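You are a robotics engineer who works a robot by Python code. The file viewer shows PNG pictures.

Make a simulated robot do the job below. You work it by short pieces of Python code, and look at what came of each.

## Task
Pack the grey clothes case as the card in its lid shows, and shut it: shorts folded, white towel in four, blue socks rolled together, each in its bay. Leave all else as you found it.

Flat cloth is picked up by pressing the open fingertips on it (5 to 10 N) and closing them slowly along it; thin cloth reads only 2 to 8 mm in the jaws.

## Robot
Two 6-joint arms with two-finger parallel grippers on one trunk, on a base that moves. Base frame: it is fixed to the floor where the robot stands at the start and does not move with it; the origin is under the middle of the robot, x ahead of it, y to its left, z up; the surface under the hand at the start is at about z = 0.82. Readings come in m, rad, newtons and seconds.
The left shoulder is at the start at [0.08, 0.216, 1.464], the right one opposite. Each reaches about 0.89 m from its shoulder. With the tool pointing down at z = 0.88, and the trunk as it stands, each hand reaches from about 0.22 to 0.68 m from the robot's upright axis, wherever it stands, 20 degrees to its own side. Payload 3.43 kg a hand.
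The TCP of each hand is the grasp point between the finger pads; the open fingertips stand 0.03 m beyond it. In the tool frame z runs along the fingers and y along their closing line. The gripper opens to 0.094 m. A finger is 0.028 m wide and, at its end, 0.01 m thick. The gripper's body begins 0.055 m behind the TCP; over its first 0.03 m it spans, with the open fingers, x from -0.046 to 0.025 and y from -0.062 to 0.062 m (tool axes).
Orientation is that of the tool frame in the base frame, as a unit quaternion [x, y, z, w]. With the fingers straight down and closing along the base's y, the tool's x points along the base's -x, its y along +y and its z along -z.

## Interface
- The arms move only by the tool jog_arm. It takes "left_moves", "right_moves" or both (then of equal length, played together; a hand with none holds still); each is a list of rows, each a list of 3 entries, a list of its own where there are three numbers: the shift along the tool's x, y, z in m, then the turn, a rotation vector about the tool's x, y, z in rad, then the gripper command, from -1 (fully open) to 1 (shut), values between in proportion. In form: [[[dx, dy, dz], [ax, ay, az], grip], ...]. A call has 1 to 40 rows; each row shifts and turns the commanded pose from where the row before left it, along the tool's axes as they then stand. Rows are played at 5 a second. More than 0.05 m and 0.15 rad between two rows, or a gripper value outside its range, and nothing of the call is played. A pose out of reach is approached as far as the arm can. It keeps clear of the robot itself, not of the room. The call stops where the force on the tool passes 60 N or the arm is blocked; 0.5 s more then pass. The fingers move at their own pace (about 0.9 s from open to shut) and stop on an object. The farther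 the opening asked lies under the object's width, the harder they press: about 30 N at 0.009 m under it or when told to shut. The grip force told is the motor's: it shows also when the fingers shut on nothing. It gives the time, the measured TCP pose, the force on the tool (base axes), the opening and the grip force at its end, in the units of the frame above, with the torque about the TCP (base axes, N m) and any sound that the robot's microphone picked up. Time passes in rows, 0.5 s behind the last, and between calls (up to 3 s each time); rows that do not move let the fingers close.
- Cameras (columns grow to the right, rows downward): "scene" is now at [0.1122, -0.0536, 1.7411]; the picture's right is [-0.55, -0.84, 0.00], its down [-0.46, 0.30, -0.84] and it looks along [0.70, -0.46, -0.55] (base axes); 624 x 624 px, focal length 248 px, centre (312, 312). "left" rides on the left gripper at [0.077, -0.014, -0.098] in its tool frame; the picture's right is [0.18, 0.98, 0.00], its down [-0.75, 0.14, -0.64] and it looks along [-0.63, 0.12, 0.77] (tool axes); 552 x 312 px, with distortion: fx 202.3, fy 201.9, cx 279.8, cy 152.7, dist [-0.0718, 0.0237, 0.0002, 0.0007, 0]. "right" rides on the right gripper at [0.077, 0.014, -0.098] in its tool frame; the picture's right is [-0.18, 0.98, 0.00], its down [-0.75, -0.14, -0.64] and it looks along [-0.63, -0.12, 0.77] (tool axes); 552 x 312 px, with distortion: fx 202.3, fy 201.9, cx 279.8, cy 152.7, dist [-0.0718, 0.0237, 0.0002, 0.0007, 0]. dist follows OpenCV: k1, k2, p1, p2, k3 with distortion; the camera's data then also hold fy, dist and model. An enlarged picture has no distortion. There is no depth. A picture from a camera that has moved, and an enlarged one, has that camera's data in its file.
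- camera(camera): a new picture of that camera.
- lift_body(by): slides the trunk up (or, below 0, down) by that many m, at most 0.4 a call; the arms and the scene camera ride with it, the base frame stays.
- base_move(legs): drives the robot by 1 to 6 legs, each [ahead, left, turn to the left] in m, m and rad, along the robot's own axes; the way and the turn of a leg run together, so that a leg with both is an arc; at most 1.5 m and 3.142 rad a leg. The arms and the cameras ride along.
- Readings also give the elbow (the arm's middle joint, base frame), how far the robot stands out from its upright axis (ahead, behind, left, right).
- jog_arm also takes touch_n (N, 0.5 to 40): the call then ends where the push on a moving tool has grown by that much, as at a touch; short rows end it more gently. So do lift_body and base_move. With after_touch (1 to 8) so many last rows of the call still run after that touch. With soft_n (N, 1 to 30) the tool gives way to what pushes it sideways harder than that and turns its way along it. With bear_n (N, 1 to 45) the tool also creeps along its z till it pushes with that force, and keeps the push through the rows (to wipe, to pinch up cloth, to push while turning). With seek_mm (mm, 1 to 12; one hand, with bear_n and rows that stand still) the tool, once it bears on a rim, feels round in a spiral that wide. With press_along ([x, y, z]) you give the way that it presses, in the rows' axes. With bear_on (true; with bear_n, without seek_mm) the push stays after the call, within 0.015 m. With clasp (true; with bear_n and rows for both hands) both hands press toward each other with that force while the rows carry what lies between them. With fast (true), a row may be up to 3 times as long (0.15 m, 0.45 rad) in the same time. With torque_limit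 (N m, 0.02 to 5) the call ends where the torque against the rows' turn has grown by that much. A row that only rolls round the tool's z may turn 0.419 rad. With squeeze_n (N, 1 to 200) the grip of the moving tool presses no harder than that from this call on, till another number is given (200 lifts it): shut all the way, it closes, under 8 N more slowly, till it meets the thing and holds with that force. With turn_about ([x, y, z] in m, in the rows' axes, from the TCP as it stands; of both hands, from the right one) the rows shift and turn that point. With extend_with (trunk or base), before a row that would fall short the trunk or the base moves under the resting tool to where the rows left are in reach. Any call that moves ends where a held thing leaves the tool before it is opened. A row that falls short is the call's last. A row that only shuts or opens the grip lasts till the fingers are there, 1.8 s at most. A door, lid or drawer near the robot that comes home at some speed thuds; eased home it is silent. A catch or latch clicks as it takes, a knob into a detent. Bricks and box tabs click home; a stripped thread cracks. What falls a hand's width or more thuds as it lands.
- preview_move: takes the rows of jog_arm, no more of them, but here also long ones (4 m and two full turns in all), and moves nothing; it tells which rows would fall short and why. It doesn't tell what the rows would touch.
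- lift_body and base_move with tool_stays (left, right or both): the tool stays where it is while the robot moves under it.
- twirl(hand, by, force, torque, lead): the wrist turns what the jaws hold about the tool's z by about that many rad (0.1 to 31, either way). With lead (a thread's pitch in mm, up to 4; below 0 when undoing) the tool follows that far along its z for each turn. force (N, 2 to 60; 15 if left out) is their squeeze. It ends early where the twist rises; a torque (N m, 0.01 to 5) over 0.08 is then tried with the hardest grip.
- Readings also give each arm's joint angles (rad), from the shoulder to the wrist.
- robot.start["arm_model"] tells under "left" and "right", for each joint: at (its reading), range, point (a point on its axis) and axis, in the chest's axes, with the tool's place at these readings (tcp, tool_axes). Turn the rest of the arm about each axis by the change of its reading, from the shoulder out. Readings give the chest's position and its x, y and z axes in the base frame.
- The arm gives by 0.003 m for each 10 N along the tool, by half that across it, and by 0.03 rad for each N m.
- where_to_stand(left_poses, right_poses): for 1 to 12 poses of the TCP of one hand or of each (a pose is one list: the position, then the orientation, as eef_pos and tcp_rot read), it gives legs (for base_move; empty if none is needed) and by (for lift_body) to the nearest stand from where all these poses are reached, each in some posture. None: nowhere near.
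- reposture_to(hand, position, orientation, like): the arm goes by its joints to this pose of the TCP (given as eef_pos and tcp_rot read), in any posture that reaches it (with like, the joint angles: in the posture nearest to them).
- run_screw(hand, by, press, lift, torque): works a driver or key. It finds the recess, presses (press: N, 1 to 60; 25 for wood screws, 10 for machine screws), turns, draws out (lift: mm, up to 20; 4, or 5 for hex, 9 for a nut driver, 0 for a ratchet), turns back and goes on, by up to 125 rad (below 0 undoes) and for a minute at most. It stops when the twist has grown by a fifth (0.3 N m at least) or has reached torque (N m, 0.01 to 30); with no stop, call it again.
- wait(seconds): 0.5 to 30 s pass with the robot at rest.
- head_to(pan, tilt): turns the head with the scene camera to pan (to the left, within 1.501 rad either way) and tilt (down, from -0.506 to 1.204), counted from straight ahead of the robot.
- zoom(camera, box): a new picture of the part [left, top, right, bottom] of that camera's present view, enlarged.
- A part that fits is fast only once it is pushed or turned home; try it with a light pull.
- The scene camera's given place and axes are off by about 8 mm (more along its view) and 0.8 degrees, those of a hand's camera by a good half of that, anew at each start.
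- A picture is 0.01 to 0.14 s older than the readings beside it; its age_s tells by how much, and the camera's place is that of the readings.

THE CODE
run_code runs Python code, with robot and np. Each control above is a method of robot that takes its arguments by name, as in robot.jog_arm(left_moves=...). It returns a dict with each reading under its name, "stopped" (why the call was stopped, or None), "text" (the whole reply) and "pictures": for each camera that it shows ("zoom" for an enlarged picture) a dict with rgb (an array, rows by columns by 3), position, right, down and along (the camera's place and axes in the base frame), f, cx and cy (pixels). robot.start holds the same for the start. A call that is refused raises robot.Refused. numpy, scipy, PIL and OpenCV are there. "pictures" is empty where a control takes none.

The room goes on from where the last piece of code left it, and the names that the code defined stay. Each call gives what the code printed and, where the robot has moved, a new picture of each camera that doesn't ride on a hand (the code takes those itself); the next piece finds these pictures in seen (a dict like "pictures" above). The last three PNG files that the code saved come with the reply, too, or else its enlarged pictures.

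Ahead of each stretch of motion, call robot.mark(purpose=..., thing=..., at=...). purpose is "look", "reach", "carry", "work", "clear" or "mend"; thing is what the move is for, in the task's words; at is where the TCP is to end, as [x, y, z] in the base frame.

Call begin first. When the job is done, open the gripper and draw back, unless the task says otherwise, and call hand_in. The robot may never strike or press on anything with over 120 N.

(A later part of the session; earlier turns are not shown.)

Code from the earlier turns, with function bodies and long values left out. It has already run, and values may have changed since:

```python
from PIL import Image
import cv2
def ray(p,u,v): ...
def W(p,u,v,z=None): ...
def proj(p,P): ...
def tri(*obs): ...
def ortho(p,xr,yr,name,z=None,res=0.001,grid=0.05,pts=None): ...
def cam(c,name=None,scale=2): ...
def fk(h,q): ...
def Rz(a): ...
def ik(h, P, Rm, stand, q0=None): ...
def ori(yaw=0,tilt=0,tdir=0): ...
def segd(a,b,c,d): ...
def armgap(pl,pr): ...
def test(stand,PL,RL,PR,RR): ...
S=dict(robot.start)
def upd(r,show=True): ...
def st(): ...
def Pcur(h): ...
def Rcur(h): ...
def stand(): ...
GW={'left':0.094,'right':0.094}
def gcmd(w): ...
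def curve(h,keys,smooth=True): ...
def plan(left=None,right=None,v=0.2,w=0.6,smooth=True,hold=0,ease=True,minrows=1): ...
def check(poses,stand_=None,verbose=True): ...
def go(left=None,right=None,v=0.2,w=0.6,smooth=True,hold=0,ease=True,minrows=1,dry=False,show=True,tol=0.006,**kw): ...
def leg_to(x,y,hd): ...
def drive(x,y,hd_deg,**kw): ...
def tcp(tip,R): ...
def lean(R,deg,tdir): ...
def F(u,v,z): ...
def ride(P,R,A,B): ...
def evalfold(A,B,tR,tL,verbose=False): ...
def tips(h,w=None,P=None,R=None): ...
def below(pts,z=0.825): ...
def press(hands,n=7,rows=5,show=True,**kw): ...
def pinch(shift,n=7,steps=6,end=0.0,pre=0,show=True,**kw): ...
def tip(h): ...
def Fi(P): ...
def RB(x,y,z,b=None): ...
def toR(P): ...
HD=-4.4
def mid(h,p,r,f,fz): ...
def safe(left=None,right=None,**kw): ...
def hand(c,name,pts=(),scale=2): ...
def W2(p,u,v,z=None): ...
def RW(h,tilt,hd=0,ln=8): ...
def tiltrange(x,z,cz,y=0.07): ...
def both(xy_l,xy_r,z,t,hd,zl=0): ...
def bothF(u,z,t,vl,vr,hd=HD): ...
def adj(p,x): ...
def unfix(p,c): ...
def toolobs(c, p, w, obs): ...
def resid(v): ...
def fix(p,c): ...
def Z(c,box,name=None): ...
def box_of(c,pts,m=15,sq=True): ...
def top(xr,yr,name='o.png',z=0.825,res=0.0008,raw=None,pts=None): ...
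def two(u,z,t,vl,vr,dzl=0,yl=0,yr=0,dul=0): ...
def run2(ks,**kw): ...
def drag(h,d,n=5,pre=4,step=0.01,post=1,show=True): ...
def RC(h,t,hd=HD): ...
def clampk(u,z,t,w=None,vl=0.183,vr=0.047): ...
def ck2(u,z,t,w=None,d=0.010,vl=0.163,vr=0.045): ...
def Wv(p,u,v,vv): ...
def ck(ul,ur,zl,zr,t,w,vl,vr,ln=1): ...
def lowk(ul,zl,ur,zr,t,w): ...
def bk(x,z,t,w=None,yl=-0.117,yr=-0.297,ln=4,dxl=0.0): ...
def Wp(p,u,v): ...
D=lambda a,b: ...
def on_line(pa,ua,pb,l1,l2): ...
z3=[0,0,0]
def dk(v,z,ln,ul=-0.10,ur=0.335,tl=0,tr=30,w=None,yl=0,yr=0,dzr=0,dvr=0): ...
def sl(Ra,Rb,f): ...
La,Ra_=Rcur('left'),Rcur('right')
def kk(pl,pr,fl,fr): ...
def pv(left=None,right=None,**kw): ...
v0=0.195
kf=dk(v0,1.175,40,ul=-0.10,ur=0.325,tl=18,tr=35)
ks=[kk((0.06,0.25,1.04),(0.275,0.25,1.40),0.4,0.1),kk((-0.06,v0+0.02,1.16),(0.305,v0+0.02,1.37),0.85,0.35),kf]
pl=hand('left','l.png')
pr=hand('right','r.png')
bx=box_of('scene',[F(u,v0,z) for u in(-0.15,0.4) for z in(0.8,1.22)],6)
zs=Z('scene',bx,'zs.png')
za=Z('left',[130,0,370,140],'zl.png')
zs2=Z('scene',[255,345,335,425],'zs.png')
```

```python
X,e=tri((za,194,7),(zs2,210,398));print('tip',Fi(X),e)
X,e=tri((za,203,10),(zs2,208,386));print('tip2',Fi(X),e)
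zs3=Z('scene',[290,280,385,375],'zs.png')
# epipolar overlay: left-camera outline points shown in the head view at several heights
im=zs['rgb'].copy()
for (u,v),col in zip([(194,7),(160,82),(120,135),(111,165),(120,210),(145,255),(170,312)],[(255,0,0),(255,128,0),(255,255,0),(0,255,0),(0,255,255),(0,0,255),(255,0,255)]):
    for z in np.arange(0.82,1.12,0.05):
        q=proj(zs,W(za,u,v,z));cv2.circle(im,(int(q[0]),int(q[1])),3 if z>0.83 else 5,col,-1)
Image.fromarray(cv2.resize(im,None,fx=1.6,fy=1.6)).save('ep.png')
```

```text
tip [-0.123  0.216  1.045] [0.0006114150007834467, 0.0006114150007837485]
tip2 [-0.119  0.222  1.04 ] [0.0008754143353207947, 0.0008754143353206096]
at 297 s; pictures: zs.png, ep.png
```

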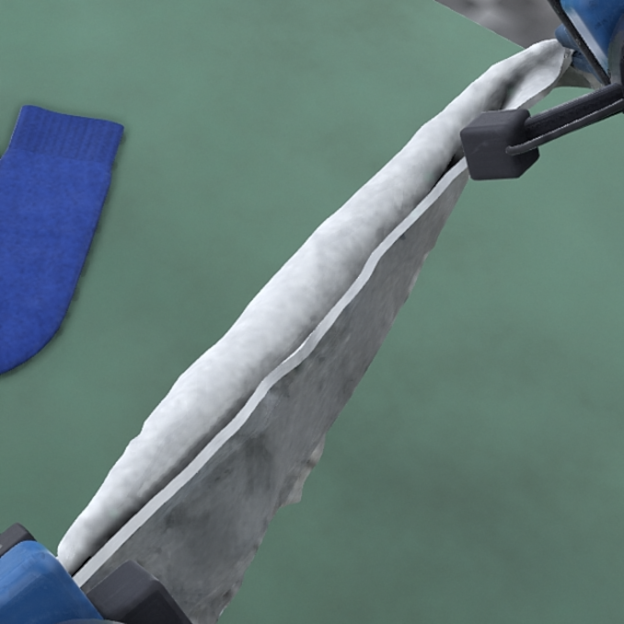

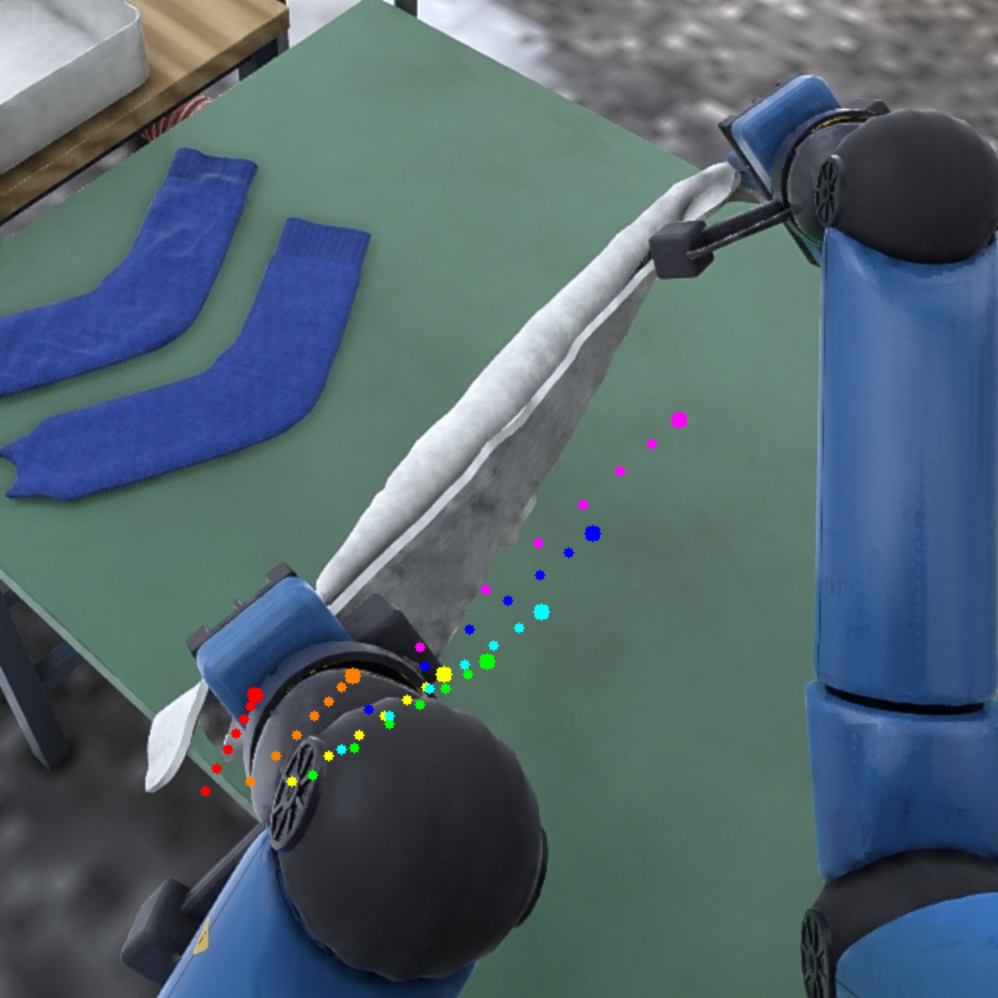

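```python
z1=Z('left',[235,55,325,135],'zl.png')
z2=Z('scene',[275,340,320,385],'zs.png')
for nm,(u,v) in dict(hook=(305,195),h2=(330,213),mid=(283,160),e1=(300,100)).items():
    o,d=ray(za,u,v);t=(tip('left')-o)@d;print(nm,[Fi(o+d*s).round(3) for s in(t,t+0.03,t+0.08)])
```

```text
hook [array([-0.119,  0.198,  1.156]), array([-0.099,  0.212,  1.138]), array([-0.067,  0.236,  1.108])]
h2 [array([-0.115,  0.204,  1.164]), array([-0.095,  0.219,  1.147]), array([-0.062,  0.245,  1.12 ])]
mid [array([-0.128,  0.194,  1.149]), array([-0.11 ,  0.208,  1.129]), array([-0.08 ,  0.231,  1.096])]
e1 [array([-0.144,  0.2  ,  1.147]), array([-0.129,  0.215,  1.126]), array([-0.104,  0.241,  1.091])]
at 297 s; pictures: zl.png, zs.png
```

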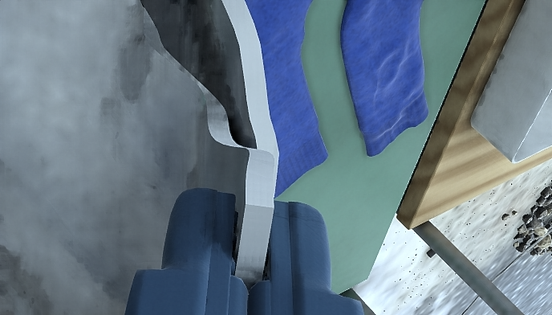

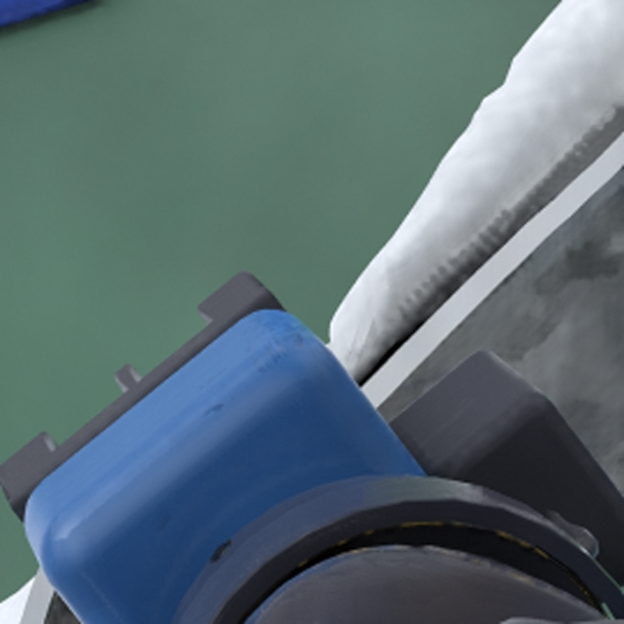

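```python
cd=np.array([0.52,0.85,0])
kb=[kk((-0.06,v0+0.02,1.16),(0.305,v0+0.02,1.37),0.85,0.35),kk((0.06,0.23,1.04),(0.275,0.25,1.40),0.4,0.1),
    ((np.array([0.693,0.603,0.989])-0.025*cd,La,None),(np.array([0.758,0.565,1.415]),Ra_,None))]
robot.mark(purpose='mend',thing='white towel',at=kb[-1][0][0].tolist())
run2(kb,v=0.17)
za=Z('left',[200,20,360,180],'zl.png')
bx=box_of('scene',[tip('left')+np.array(d) for d in([0.1,0.1,0.15],[-0.1,-0.1,-0.12],[0.1,-0.1,0.1],[-0.1,0.1,-0.1])],4);zb=Z('scene',bx,'zs.png')
```

```text
t 301.0 stopped: None | base [0.1472, 0.2586, 0.782] chest z 1.4811
  left [0.68  0.582 0.989] z-axis [ 0.71 -0.43 -0.56] F [-1.0, 0.1, 0.5] w 0.0045 gf 30.4 q [-0.39  0.54  0.87  0.96 -0.96 -1.34]
  right [0.759 0.564 1.415] z-axis [ 0.67  0.57 -0.47] F [3.4, 1.8, -2.1] w 0.0032 gf 5.7 q [-0.03  0.68  2.14 -0.1  -1.74  0.04]
at 301 s; pictures: scene, zl.png, zs.png
```

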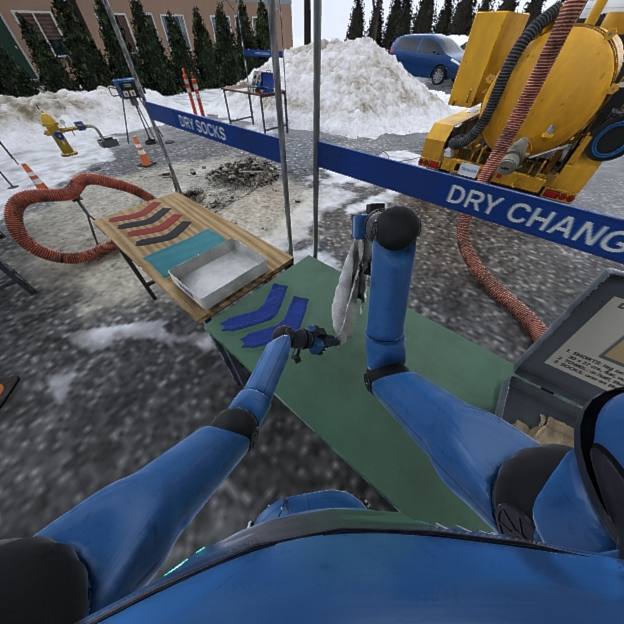

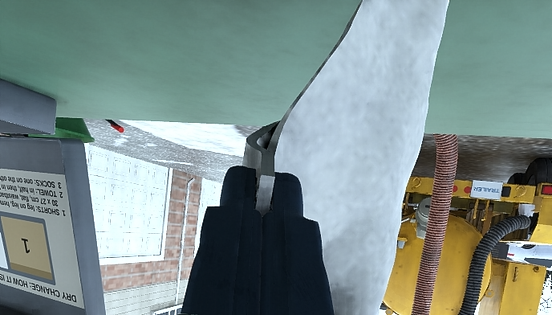

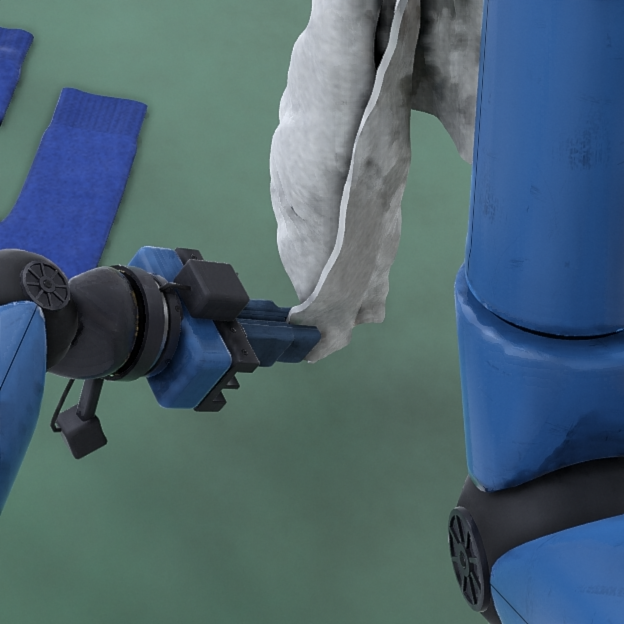

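```python
r=robot.jog_arm(right_moves=[[z3,z3,1.0]]*2,squeeze_n=20);upd(r,True)
if S['right_grip_width']>0.001:
    r=robot.jog_arm(left_moves=[[z3,z3,gcmd(0.022)]]*4);GW['left']=0.022;upd(r,True)
za=Z('left',[200,20,360,180],'zl.png');zb=Z('scene',bx,'zs.png');zr=Z('right',[220,50,330,150],'zr.png')
```

```text
t 305.0 stopped: None | base [0.1472, 0.2585, 0.782] chest z 1.4811
  left [0.68  0.582 0.99 ] z-axis [ 0.71 -0.43 -0.56] F [-1.1, -0.2, 0.4] w 0.0045 gf 30.1 q [-0.39  0.54  0.88  0.96 -0.96 -1.33]
  right [0.758 0.564 1.415] z-axis [ 0.67  0.57 -0.47] F [0.5, 2.4, -3.2] w 0.0026 gf 17.4 q [-0.03  0.68  2.14 -0.09 -1.74  0.04]
t 306.2 stopped: None | base [0.1472, 0.2585, 0.782] chest z 1.4811
  left [0.68  0.583 0.989] z-axis [ 0.71 -0.43 -0.56] F [0.8, 0.6, -0.6] w 0.0214 gf 0.2 q [-0.39  0.55  0.87  0.96 -0.96 -1.33]
  right [0.758 0.564 1.415] z-axis [ 0.67  0.58 -0.47] F [0.5, 2.4, -3.2] w 0.0026 gf 16.9 q [-0.03  0.68  2.14 -0.09 -1.74  0.04]
at 307 s; pictures: scene, zl.png, zs.png, zr.png
```

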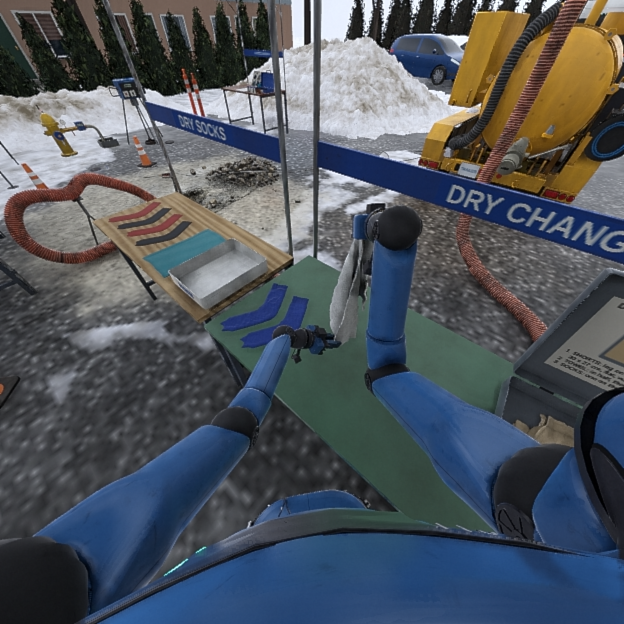

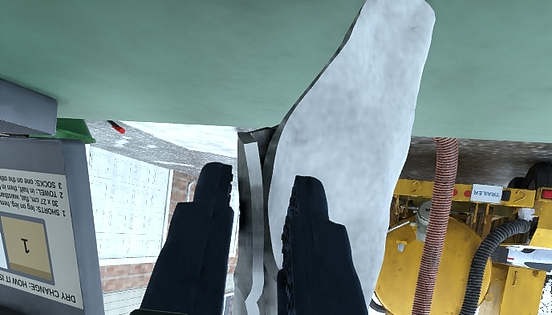

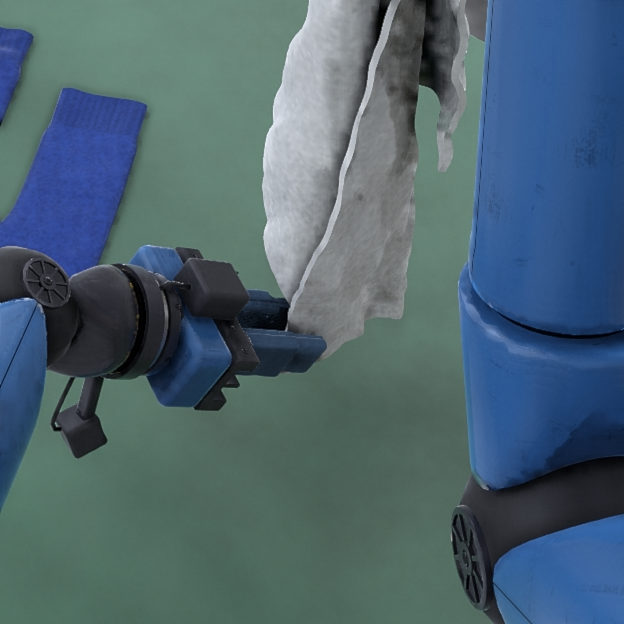

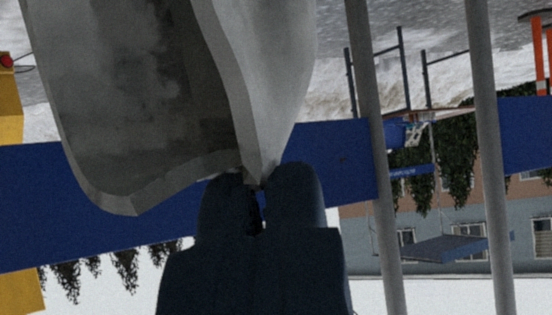

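```python
za=Z('left',[230,60,320,160],'zl.png')
c=proj(zb,tip('left'));bx2=box_of('scene',[tip('left')+np.array(d) for d in([0.05,0.05,0.06],[-0.05,-0.05,-0.06],[0.05,-0.05,0.05],[-0.05,0.05,-0.05])],1);zb2=Z('scene',bx2,'zs.png')
Tl=lambda X:(Rcur('left').T@(X-tip('left'))).round(3)
for uv in[(291,325),(300,290),(330,230)]:
    o,d=ray(zb,*uv)
    print(uv,[ (proj(za,o+d*s).round(0).tolist(),Tl(o+d*s).tolist()) for s in (tip('left')-o)@d+np.array([-0.04,-0.02,0,0.02])])
for uv in[(283,295),(265,240)]:
    o,d=ray(zb,*uv)
    print(uv,[ (proj(za,o+d*s).round(0).tolist(),Tl(o+d*s).tolist()) for s in (tip('left')-o)@d+np.array([0,0.03,0.06,0.09])])
```

```text
(291, 325) [([183.0, 348.0], [-0.019, -0.013, -0.034]), ([240.0, 276.0], [-0.009, -0.003, -0.02]), ([293.0, 210.0], [0.001, 0.007, -0.006]), ([342.0, 148.0], [0.011, 0.017, 0.008])]
(300, 290) [([238.0, 403.0], [-0.038, 0.001, -0.031]), ([289.0, 337.0], [-0.028, 0.011, -0.017]), ([336.0, 276.0], [-0.018, 0.022, -0.003]), ([379.0, 220.0], [-0.009, 0.032, 0.011])]
(330, 230) [([286.0, 472.0], [-0.076, 0.019, -0.023]), ([327.0, 418.0], [-0.067, 0.03, -0.009]), ([365.0, 367.0], [-0.058, 0.041, 0.005]), ([401.0, 319.0], [-0.05, 0.052, 0.02])]
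(283, 295) [([356.0, 271.0], [-0.01, 0.024, -0.011]), ([425.0, 181.0], [0.005, 0.04, 0.01]), ([486.0, 101.0], [0.02, 0.055, 0.031]), ([542.0, 29.0], [0.035, 0.071, 0.052])]
(265, 240) [([464.0, 384.0], [-0.029, 0.055, -0.025]), ([528.0, 295.0], [-0.015, 0.072, -0.004]), ([585.0, 215.0], [-0.001, 0.088, 0.017]), ([637.0, 143.0], [0.014, 0.105, 0.037])]
at 307 s; pictures: zl.png, zs.png
```

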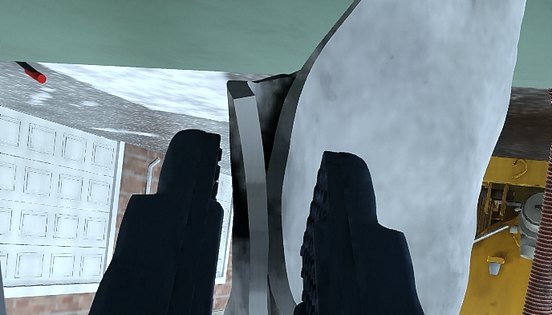

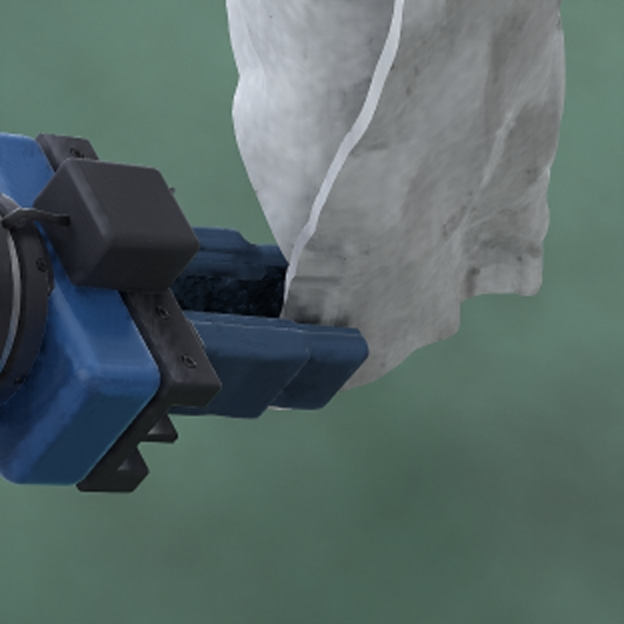

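```python
X,e=tri((za,243,92),(zb2,278,408));print(Tl(X),e)
R=Rcur('left');Pn=Pcur('left')+R@np.array([0.010,-0.020,0.002])
robot.mark(purpose='mend',thing='white towel',at=Pn.tolist())
safe([(Pn,R,0.016)],None,v=0.04)
za=Z('left',[230,60,320,160],'zl.png');zb2=Z('scene',bx2,'zs.png')
```

```text
[ 0.026 -0.01  -0.002] [0.002391891229988386, 0.0023918912299885978]
t 308.4 stopped: None | base [0.1472, 0.2585, 0.782] chest z 1.4811
  left [0.666 0.568 0.981] z-axis [ 0.71 -0.43 -0.56] F [0.3, 0.9, -0.6] w 0.0134 gf 0.1 q [-0.41  0.48  0.96  0.94 -0.96 -1.3 ]
  right [0.758 0.564 1.415] z-axis [ 0.67  0.58 -0.47] F [0.4, 2.5, -3.2] w 0.0026 gf 16.9 q [-0.03  0.68  2.14 -0.09 -1.74  0.04]
at 309 s; pictures: scene, zl.png, zs.png
```

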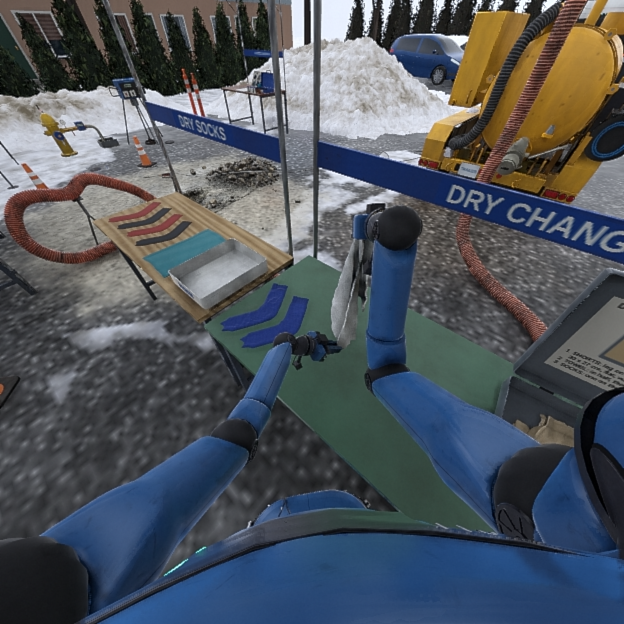

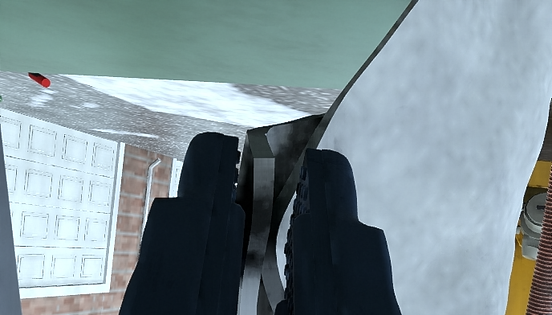

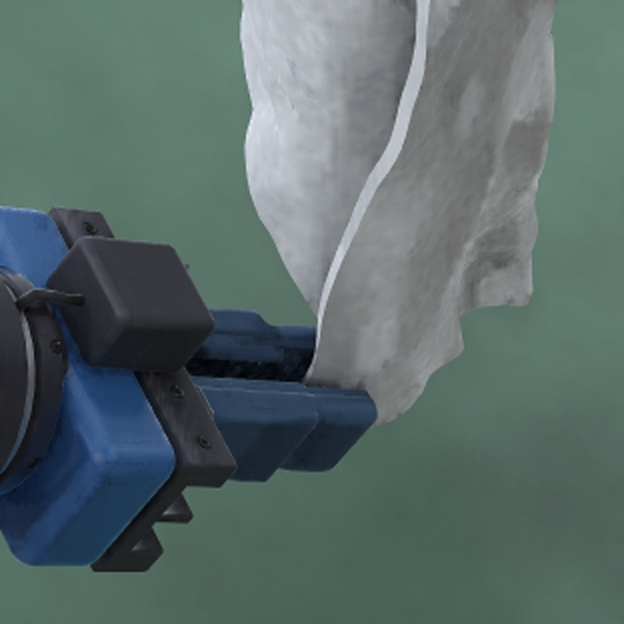

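```python
r=robot.jog_arm(left_moves=[[[0,0,0.003],z3,gcmd(0.012)],[z3,z3,1.0],[z3,z3,1.0]]);GW['left']=0.0;upd(r,True)
if S['left_grip_width']>0.0015:
    robot.mark(purpose='work',thing='white towel',at=kk((0.06,0.23,1.03),(0.275,0.25,1.40),0.4,0.1)[0][0].tolist())
    run2([kk((0.06,0.23,1.03),(0.275,0.25,1.40),0.4,0.1)],v=0.14)
pl=hand('left','l.png')
bx=box_of('scene',[F(u,0.24,z) for u in(-0.0,0.35) for z in(0.8,1.42)],6);zs=Z('scene',bx,'zs.png')
```

```text
t 313.4 stopped: None | base [0.1472, 0.2585, 0.782] chest z 1.4811
  left [0.668 0.567 0.979] z-axis [ 0.71 -0.43 -0.56] F [-3.2, -1.0, -0.8] w 0.0029 gf 30.1 q [-0.41  0.48  0.94  0.94 -0.94 -1.31]
  right [0.758 0.564 1.415] z-axis [ 0.67  0.58 -0.47] F [0.5, 2.5, -3.2] w 0.0026 gf 16.4 q [-0.03  0.68  2.14 -0.09 -1.74  0.04]
t 315.3 stopped: None | base [0.1472, 0.2585, 0.782] chest z 1.4811
  left [0.565 0.57  1.052] z-axis [ 0.66 -0.03 -0.75] F [-1.3, 0.1, -1.4] w 0.0029 gf 29.6 q [-0.51  0.14  1.8   0.22 -1.24 -0.67]
  right [0.781 0.556 1.415] z-axis [ 0.68  0.55 -0.49] F [0.9, 2.5, -2.7] w 0.0026 gf 16.9 q [ 0.01  0.71  2.09 -0.08 -1.74  0.11]
at 316 s; pictures: scene, l.png, zs.png
```

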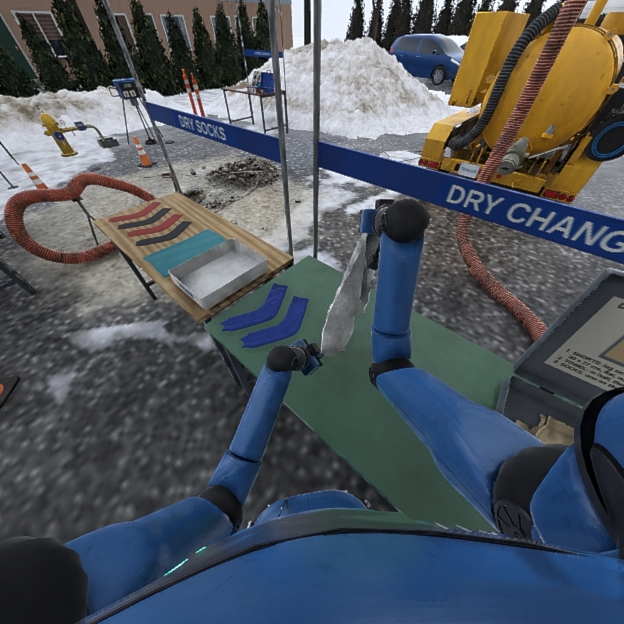

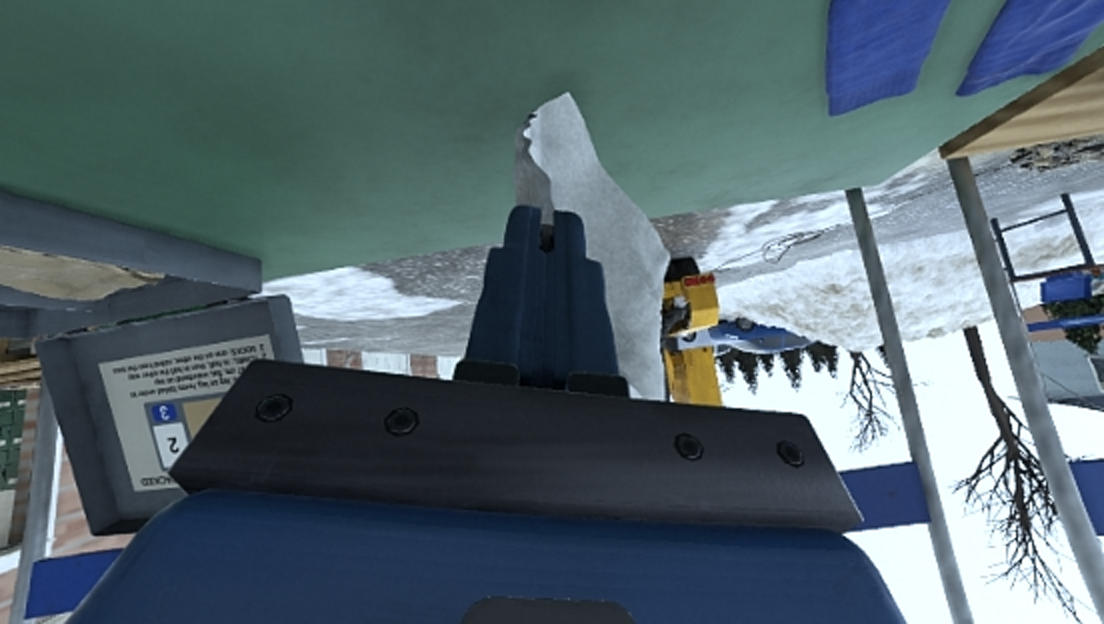

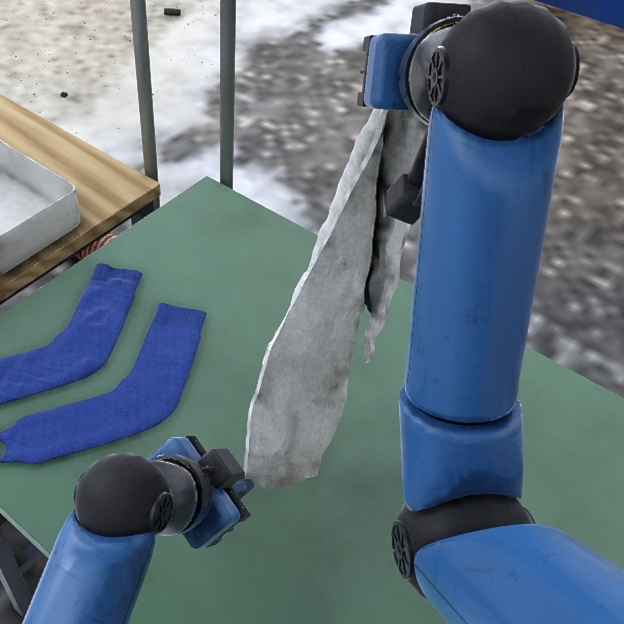

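```python
UL,UR=-0.112,0.325
kf=dk(v0+0.005,1.19,40,ul=UL,ur=UR,tl=22,tr=35);Lb,Rb_=kf[0][1],kf[1][1]
ks=[kk((-0.07,v0+0.02,1.16),(0.305,v0+0.02,1.37),0.85,0.35),kf]
print(pv([k[0] for k in ks],[k[1] for k in ks]))
robot.mark(purpose='work',thing='white towel',at=kf[0][0].tolist())
run2(ks,v=0.16)
pl=hand('left','l.png');pr=hand('right','r.png')
bx=box_of('scene',[F(u,v0,z) for u in(-0.15,0.4) for z in(0.8,1.22)],6);zs=Z('scene',bx,'zs.png')
```

```text
every row is in reach
t 322.8 stopped: None | base [0.1472, 0.2585, 0.782] chest z 1.4811
  left [0.4   0.536 1.212] z-axis [ 0.42  0.56 -0.71] F [-0.6, 1.7, 0.0] w 0.0029 gf 29.9 q [-0.96  0.05  2.47 -0.76 -1.98 -0.55]
  right [0.829 0.506 1.209] z-axis [ 0.61  0.48 -0.63] F [0.1, 4.8, -2.1] w 0.0026 gf 16.6 q [ 0.17  0.37  1.92  0.04 -1.4   0.93]
at 324 s; pictures: scene, l.png, r.png, zs.png
```

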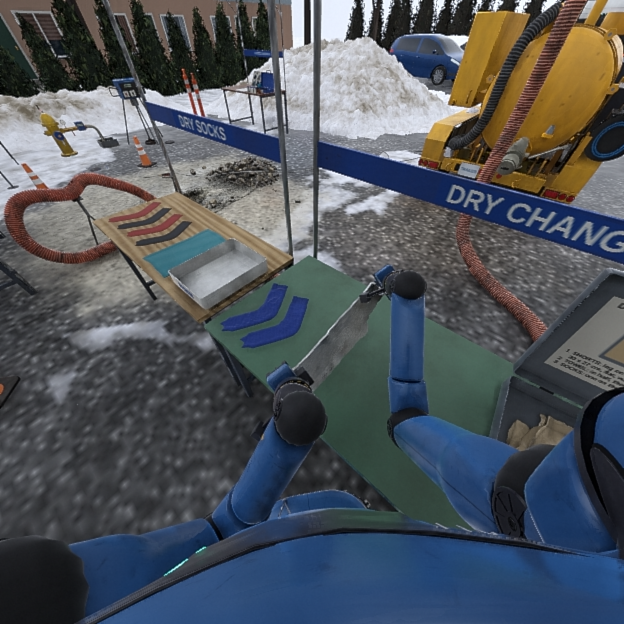

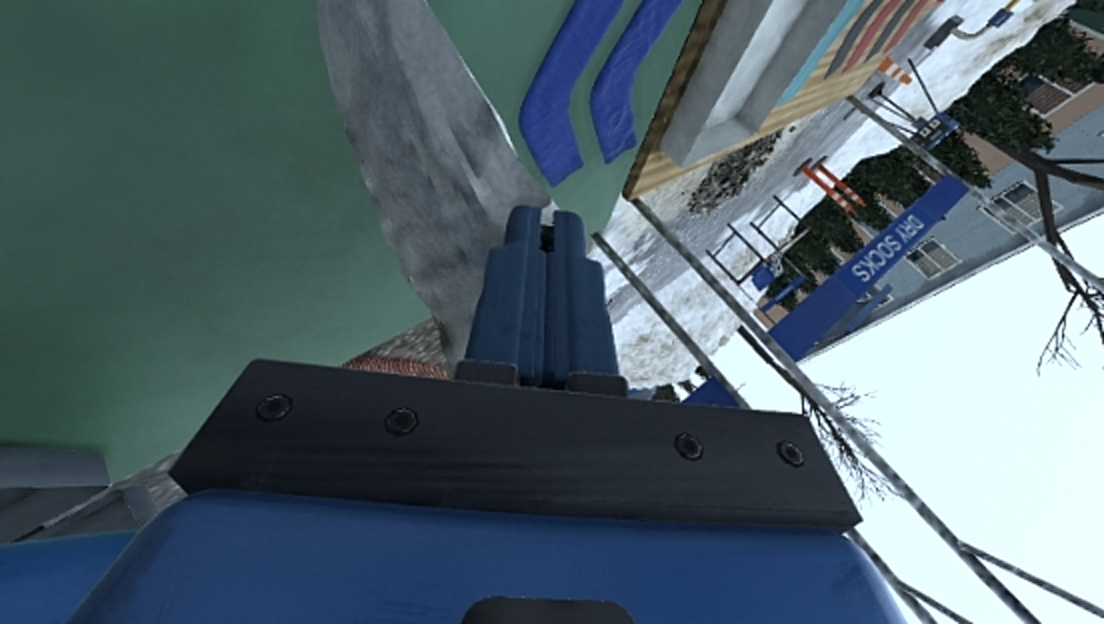

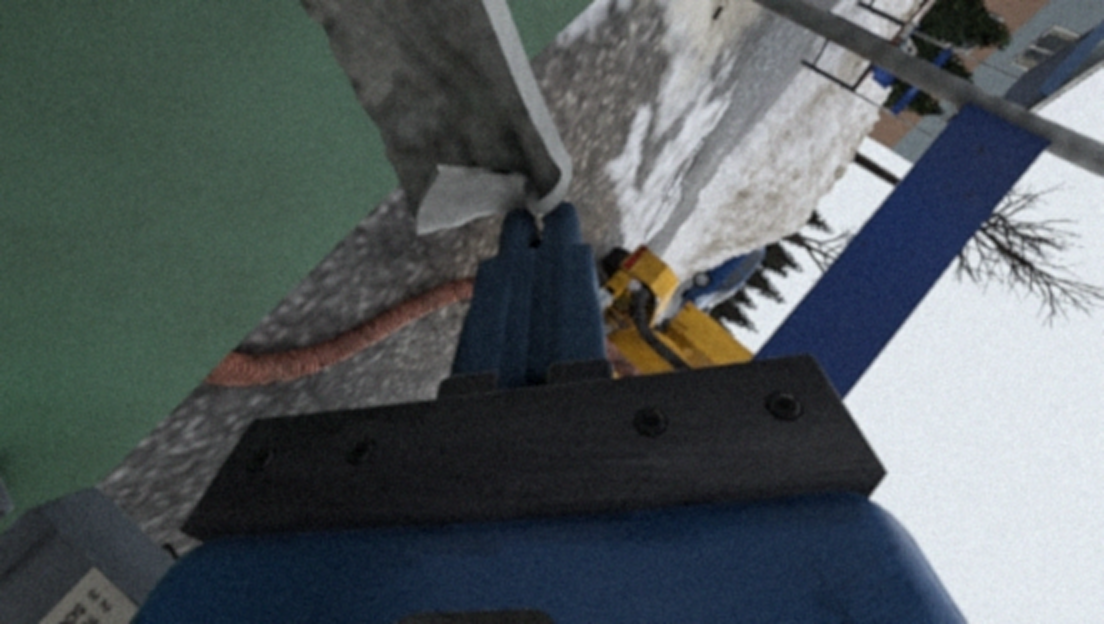

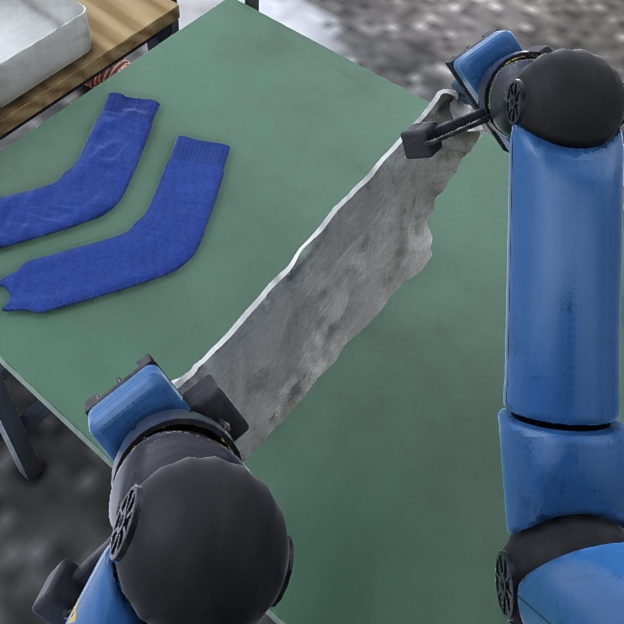

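```python
def onv(p,u,v,vv):
    o,d=ray(p,u,v);o_=Fi(o);d_=Fi(o+d)-o_;return o_+d_*(vv-o_[1])/d_[1]
for uv in[(432,255),(400,285),(340,355),(300,402),(250,455),(430,220),(478,135),(295,262)]:
    print(uv,onv(zs,*uv,0.2).round(3))
for uv in[(320,20),(345,120),(370,195),(410,283),(438,320)]:
    print('L',uv,onv(pl,uv[0]/2,uv[1]/2,0.2).round(3), Fi(on_line(pl,(uv[0]/2,uv[1]/2),zs,(410,275),(250,455))).round(3))
for uv in[(340,355),(300,402),(250,455)]:
    print('S',Fi(on_line(zs,uv,pl,(345/2,120/2),(400/2,262/2))).round(3))
```

```text
(432, 255) [0.352 0.2   0.888]
(400, 285) [0.277 0.2   0.904]
(340, 355) [0.159 0.2   0.894]
(300, 402) [0.086 0.2   0.888]
(250, 455) [0.002 0.2   0.895]
(430, 220) [0.317 0.2   0.988]
(478, 135) [0.391 0.2   1.069]
(295, 262) [0.058 0.2   1.172]
L (320, 20) [-0.059  0.2    0.93 ] [-0.     0.222  0.819]
L (345, 120) [0.044 0.2   0.901] [0.054 0.202 0.888]
L (370, 195) [0.147 0.2   0.9  ] [0.153 0.201 0.895]
L (410, 283) [0.251 0.2   0.966] [0.662 0.254 0.72 ]
L (438, 320) [0.215 0.2   1.049] [-10.065  -1.255   5.779]
S [0.181 0.212 0.851]
S [0.099 0.208 0.86 ]
S [0.001 0.198 0.9  ]
at 324 s; pictures: none, as the robot has not moved
```

```python
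ks=[dk(0.203,1.135,40,ul=UL,ur=UR,tl=16,tr=35),dk(0.235,1.095,38,ul=UL,ur=UR,tl=12,tr=35),dk(0.355,0.985,32,ul=UL,ur=UR,tl=5,tr=35)]
robot.mark(purpose='work',thing='white towel',at=ks[-1][0][0].tolist())
run2(ks,v=0.12)
pl=hand('left','l.png')
zs=top((0.3,1.0),(0.35,0.85),'o.png',z=0.826,res=0.001,raw='zs.png')
```

```text
t 327.4 stopped: None | base [0.1472, 0.2585, 0.782] chest z 1.4811
  left [0.42  0.693 1.011] z-axis [ 0.13  0.53 -0.84] F [-1.8, 0.5, -1.5] w 0.0029 gf 29.2 q [-0.46  0.04  1.84 -0.48 -1.55 -0.5 ]
  right [0.842 0.663 1.008] z-axis [ 0.6   0.4  -0.69] F [0.4, 1.4, -1.4] w 0.0026 gf 16.5 q [-0.07  0.63  0.87 -0.3  -0.73  1.26]
at 328 s; pictures: scene, l.png, zs.png, o.png
```

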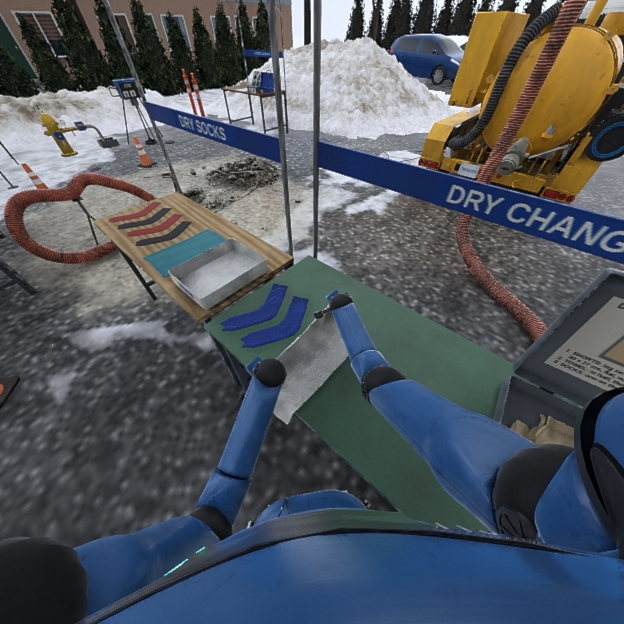

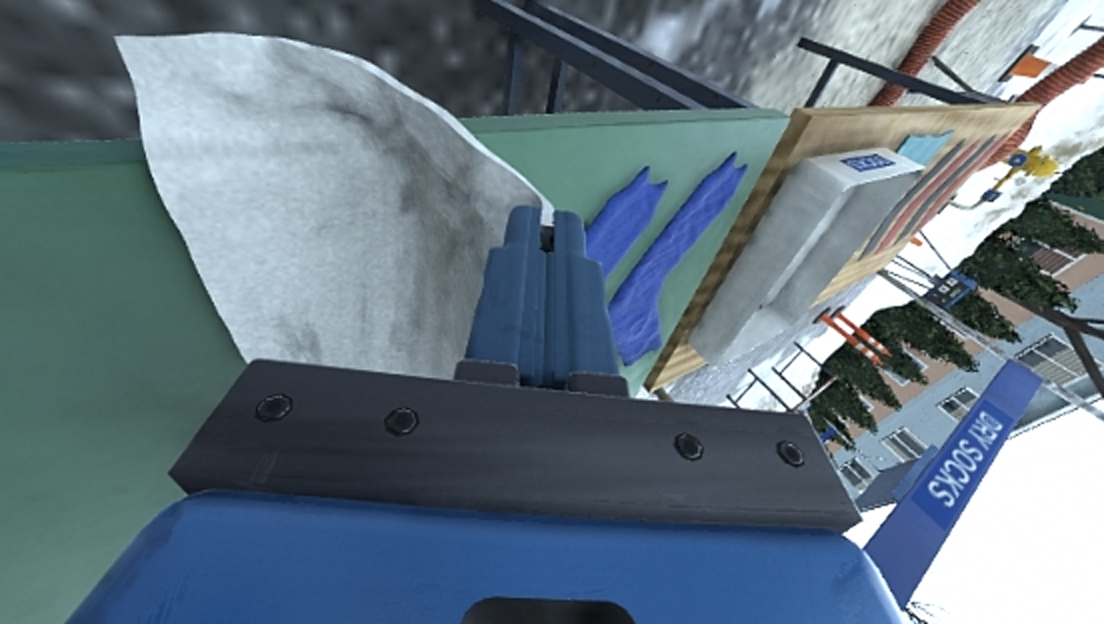

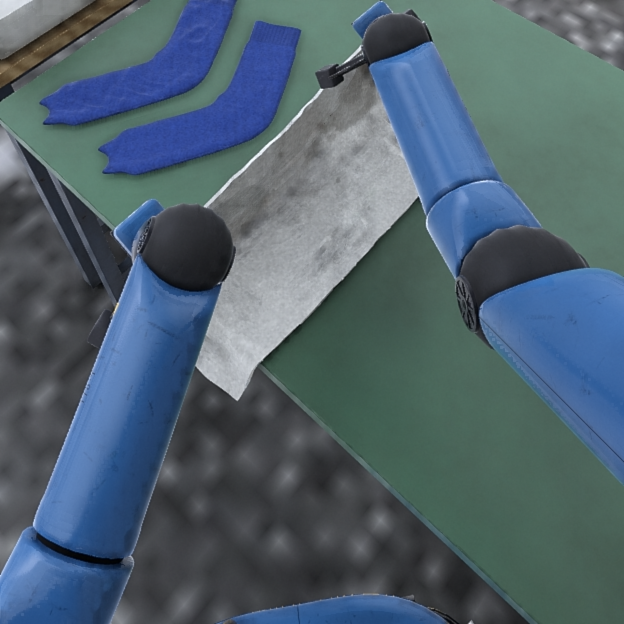

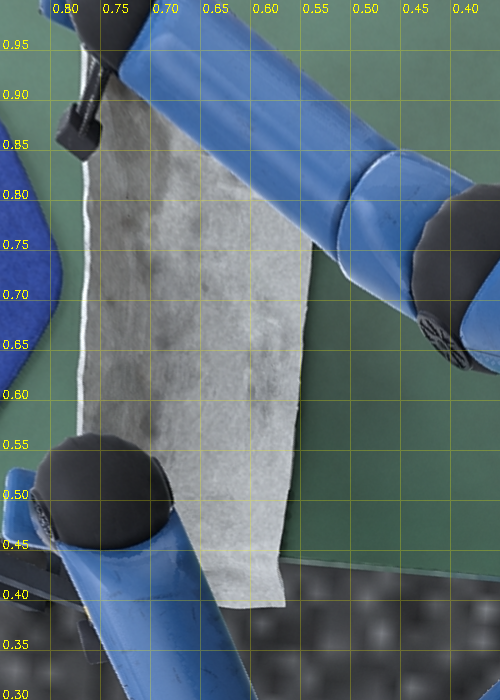

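```python
X,e=tri((pl,115/2,37/2),(zs,238,400));print('C',Fi(X),e)
print([Fi(W(zs,*uv,0.826)).round(3) for uv in[(258,366),(330,293),(418,198)]])
pr=hand('right','r.png');zr=Z('right',[190,30,330,150],'zr.png')
```

```text
C [-0.12   0.225  0.776] [0.001285982447071351, 0.0012859824470713703]
[array([-0.086,  0.22 ,  0.826]), array([0.042, 0.214, 0.826]), array([0.233, 0.211, 0.826])]
at 328 s; pictures: r.png, zr.png
```

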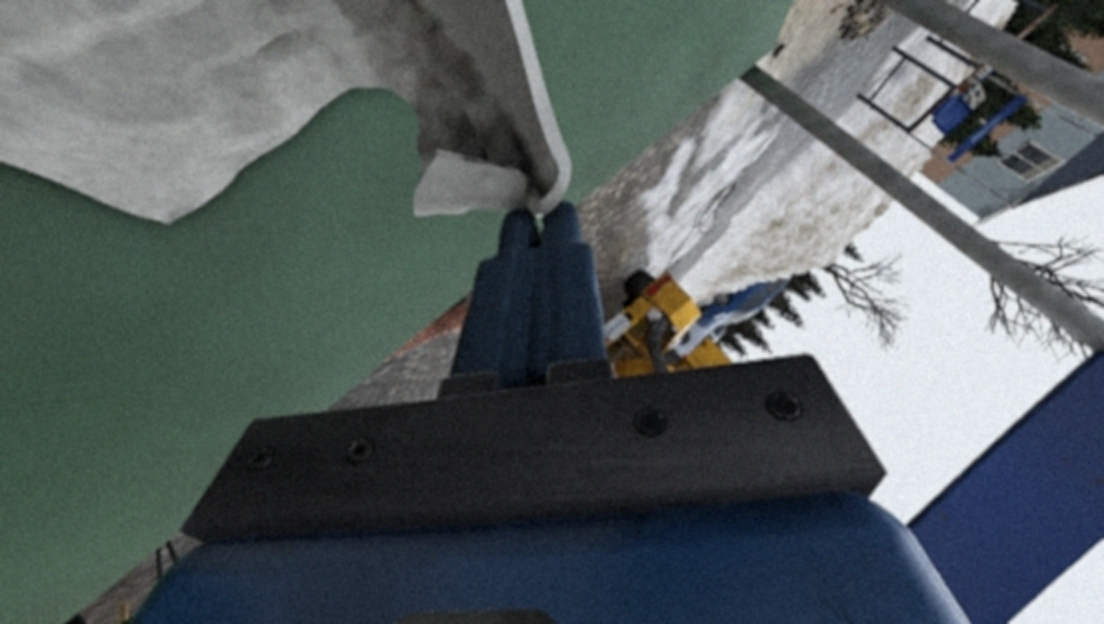

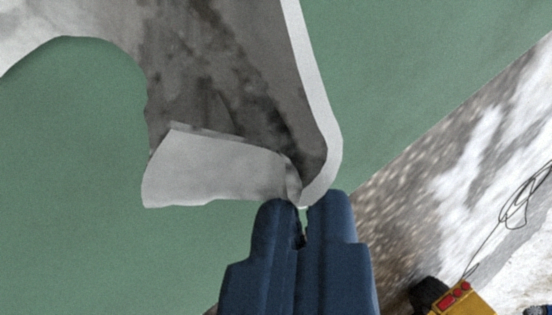

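```python
print('D',Fi(W2(pr,165,222,0.826)),Fi(W2(pr,2,160,0.826)),Fi(W2(pr,245,168,0.826)),Fi(W2(pr,360,88,0.84)))
def dk2(v,z,lnl,lnr,yr,tl=0,tr=30,ul=UL,ur=UR,dvr=-0.012,w=None):
    a=lean(ori(HD,tl,HD),lnl,HD+90);c=lean(lean(ori(HD+yr),tr,HD),lnr,HD+90)
    return (tcp(F(ul,v,z),a),a,w),(tcp(F(ur,v+dvr,z),c),c,w)
ks=[dk2(0.315,0.962,36,22,55,tl=3,tr=32,dvr=-0.005),dk2(0.262,0.905,42,15,95,tl=0,tr=30,ur=0.328),dk2(0.230,0.846,48,12,100,tl=0,tr=28,ur=0.328,dvr=-0.018)]
go([k[0] for k in ks],[k[1] for k in ks],v=0.12,w=0.7,dry=True)
```

```text
D [0.349 0.213 0.826] [0.295 0.212 0.826] [0.354 0.263 0.826] [0.349 0.339 0.84 ]
left rows 19 max err 0.000 at 17 min elbow z 1.12 max dq 0.11 end q [-0.95  0.05  1.25 -0.84 -1.46  0.26]
right rows 19 max err 0.000 at 16 min elbow z 1.19 max dq 0.14 end q [ 0.06  0.56  0.66 -0.31 -0.75 -0.72]
min arm gap 0.20 at 15
every row is in reach
at 328 s; pictures: scene
```

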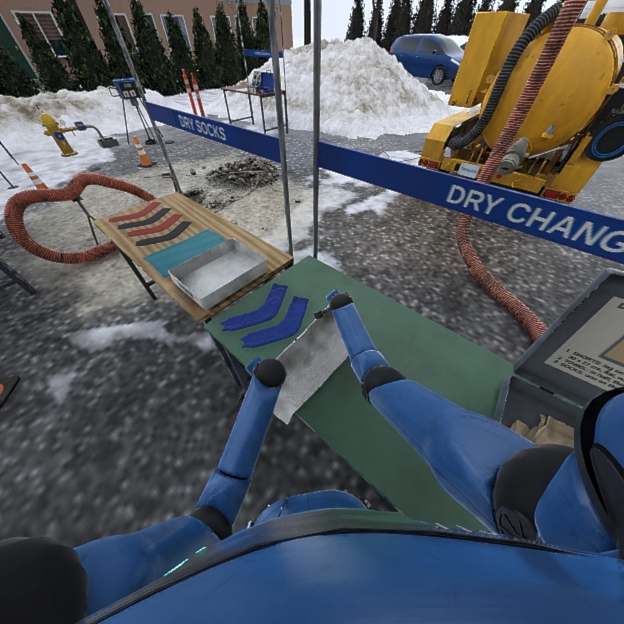

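```python
UL,UR=-0.129,0.311
ks=[dk2(0.315,0.962,36,22,55,tl=3,tr=32,dvr=-0.005,ul=-0.122,ur=0.317),dk2(0.262,0.908,42,15,95,ul=UL,ur=UR),dk2(0.230,0.853,48,12,100,tr=28,ul=UL,ur=UR,dvr=-0.018)]
robot.mark(purpose='work',thing='white towel',at=ks[-1][0][0].tolist())
run2(ks,v=0.12,w=0.7)
pl=hand('left','l.png');pr=hand('right','r.png')
zs=top((0.3,1.0),(0.35,0.85),'o.png',z=0.832,res=0.001)
```

```text
t 331.6 stopped: stopped in row 15 (right hand): the held thing left the tool; the commanded pose is now the measured one | base [0.1472, 0.2585, 0.782] chest z 1.4811
  left [0.399 0.601 0.939] z-axis [ 0.05  0.65 -0.76] F [-1.2, -0.1, 0.8] w 0.0029 gf 30.0 q [-0.78 -0.04  1.65 -0.71 -1.55 -0.08]
  right [0.823 0.57  0.94 ] z-axis [ 0.51  0.19 -0.84] F [2.1, 3.4, 0.0] w 0.0 gf 23.6 q [-0.01  0.5   0.96 -0.29 -0.95 -0.55]
at 333 s; pictures: scene, l.png, r.png, o.png
```

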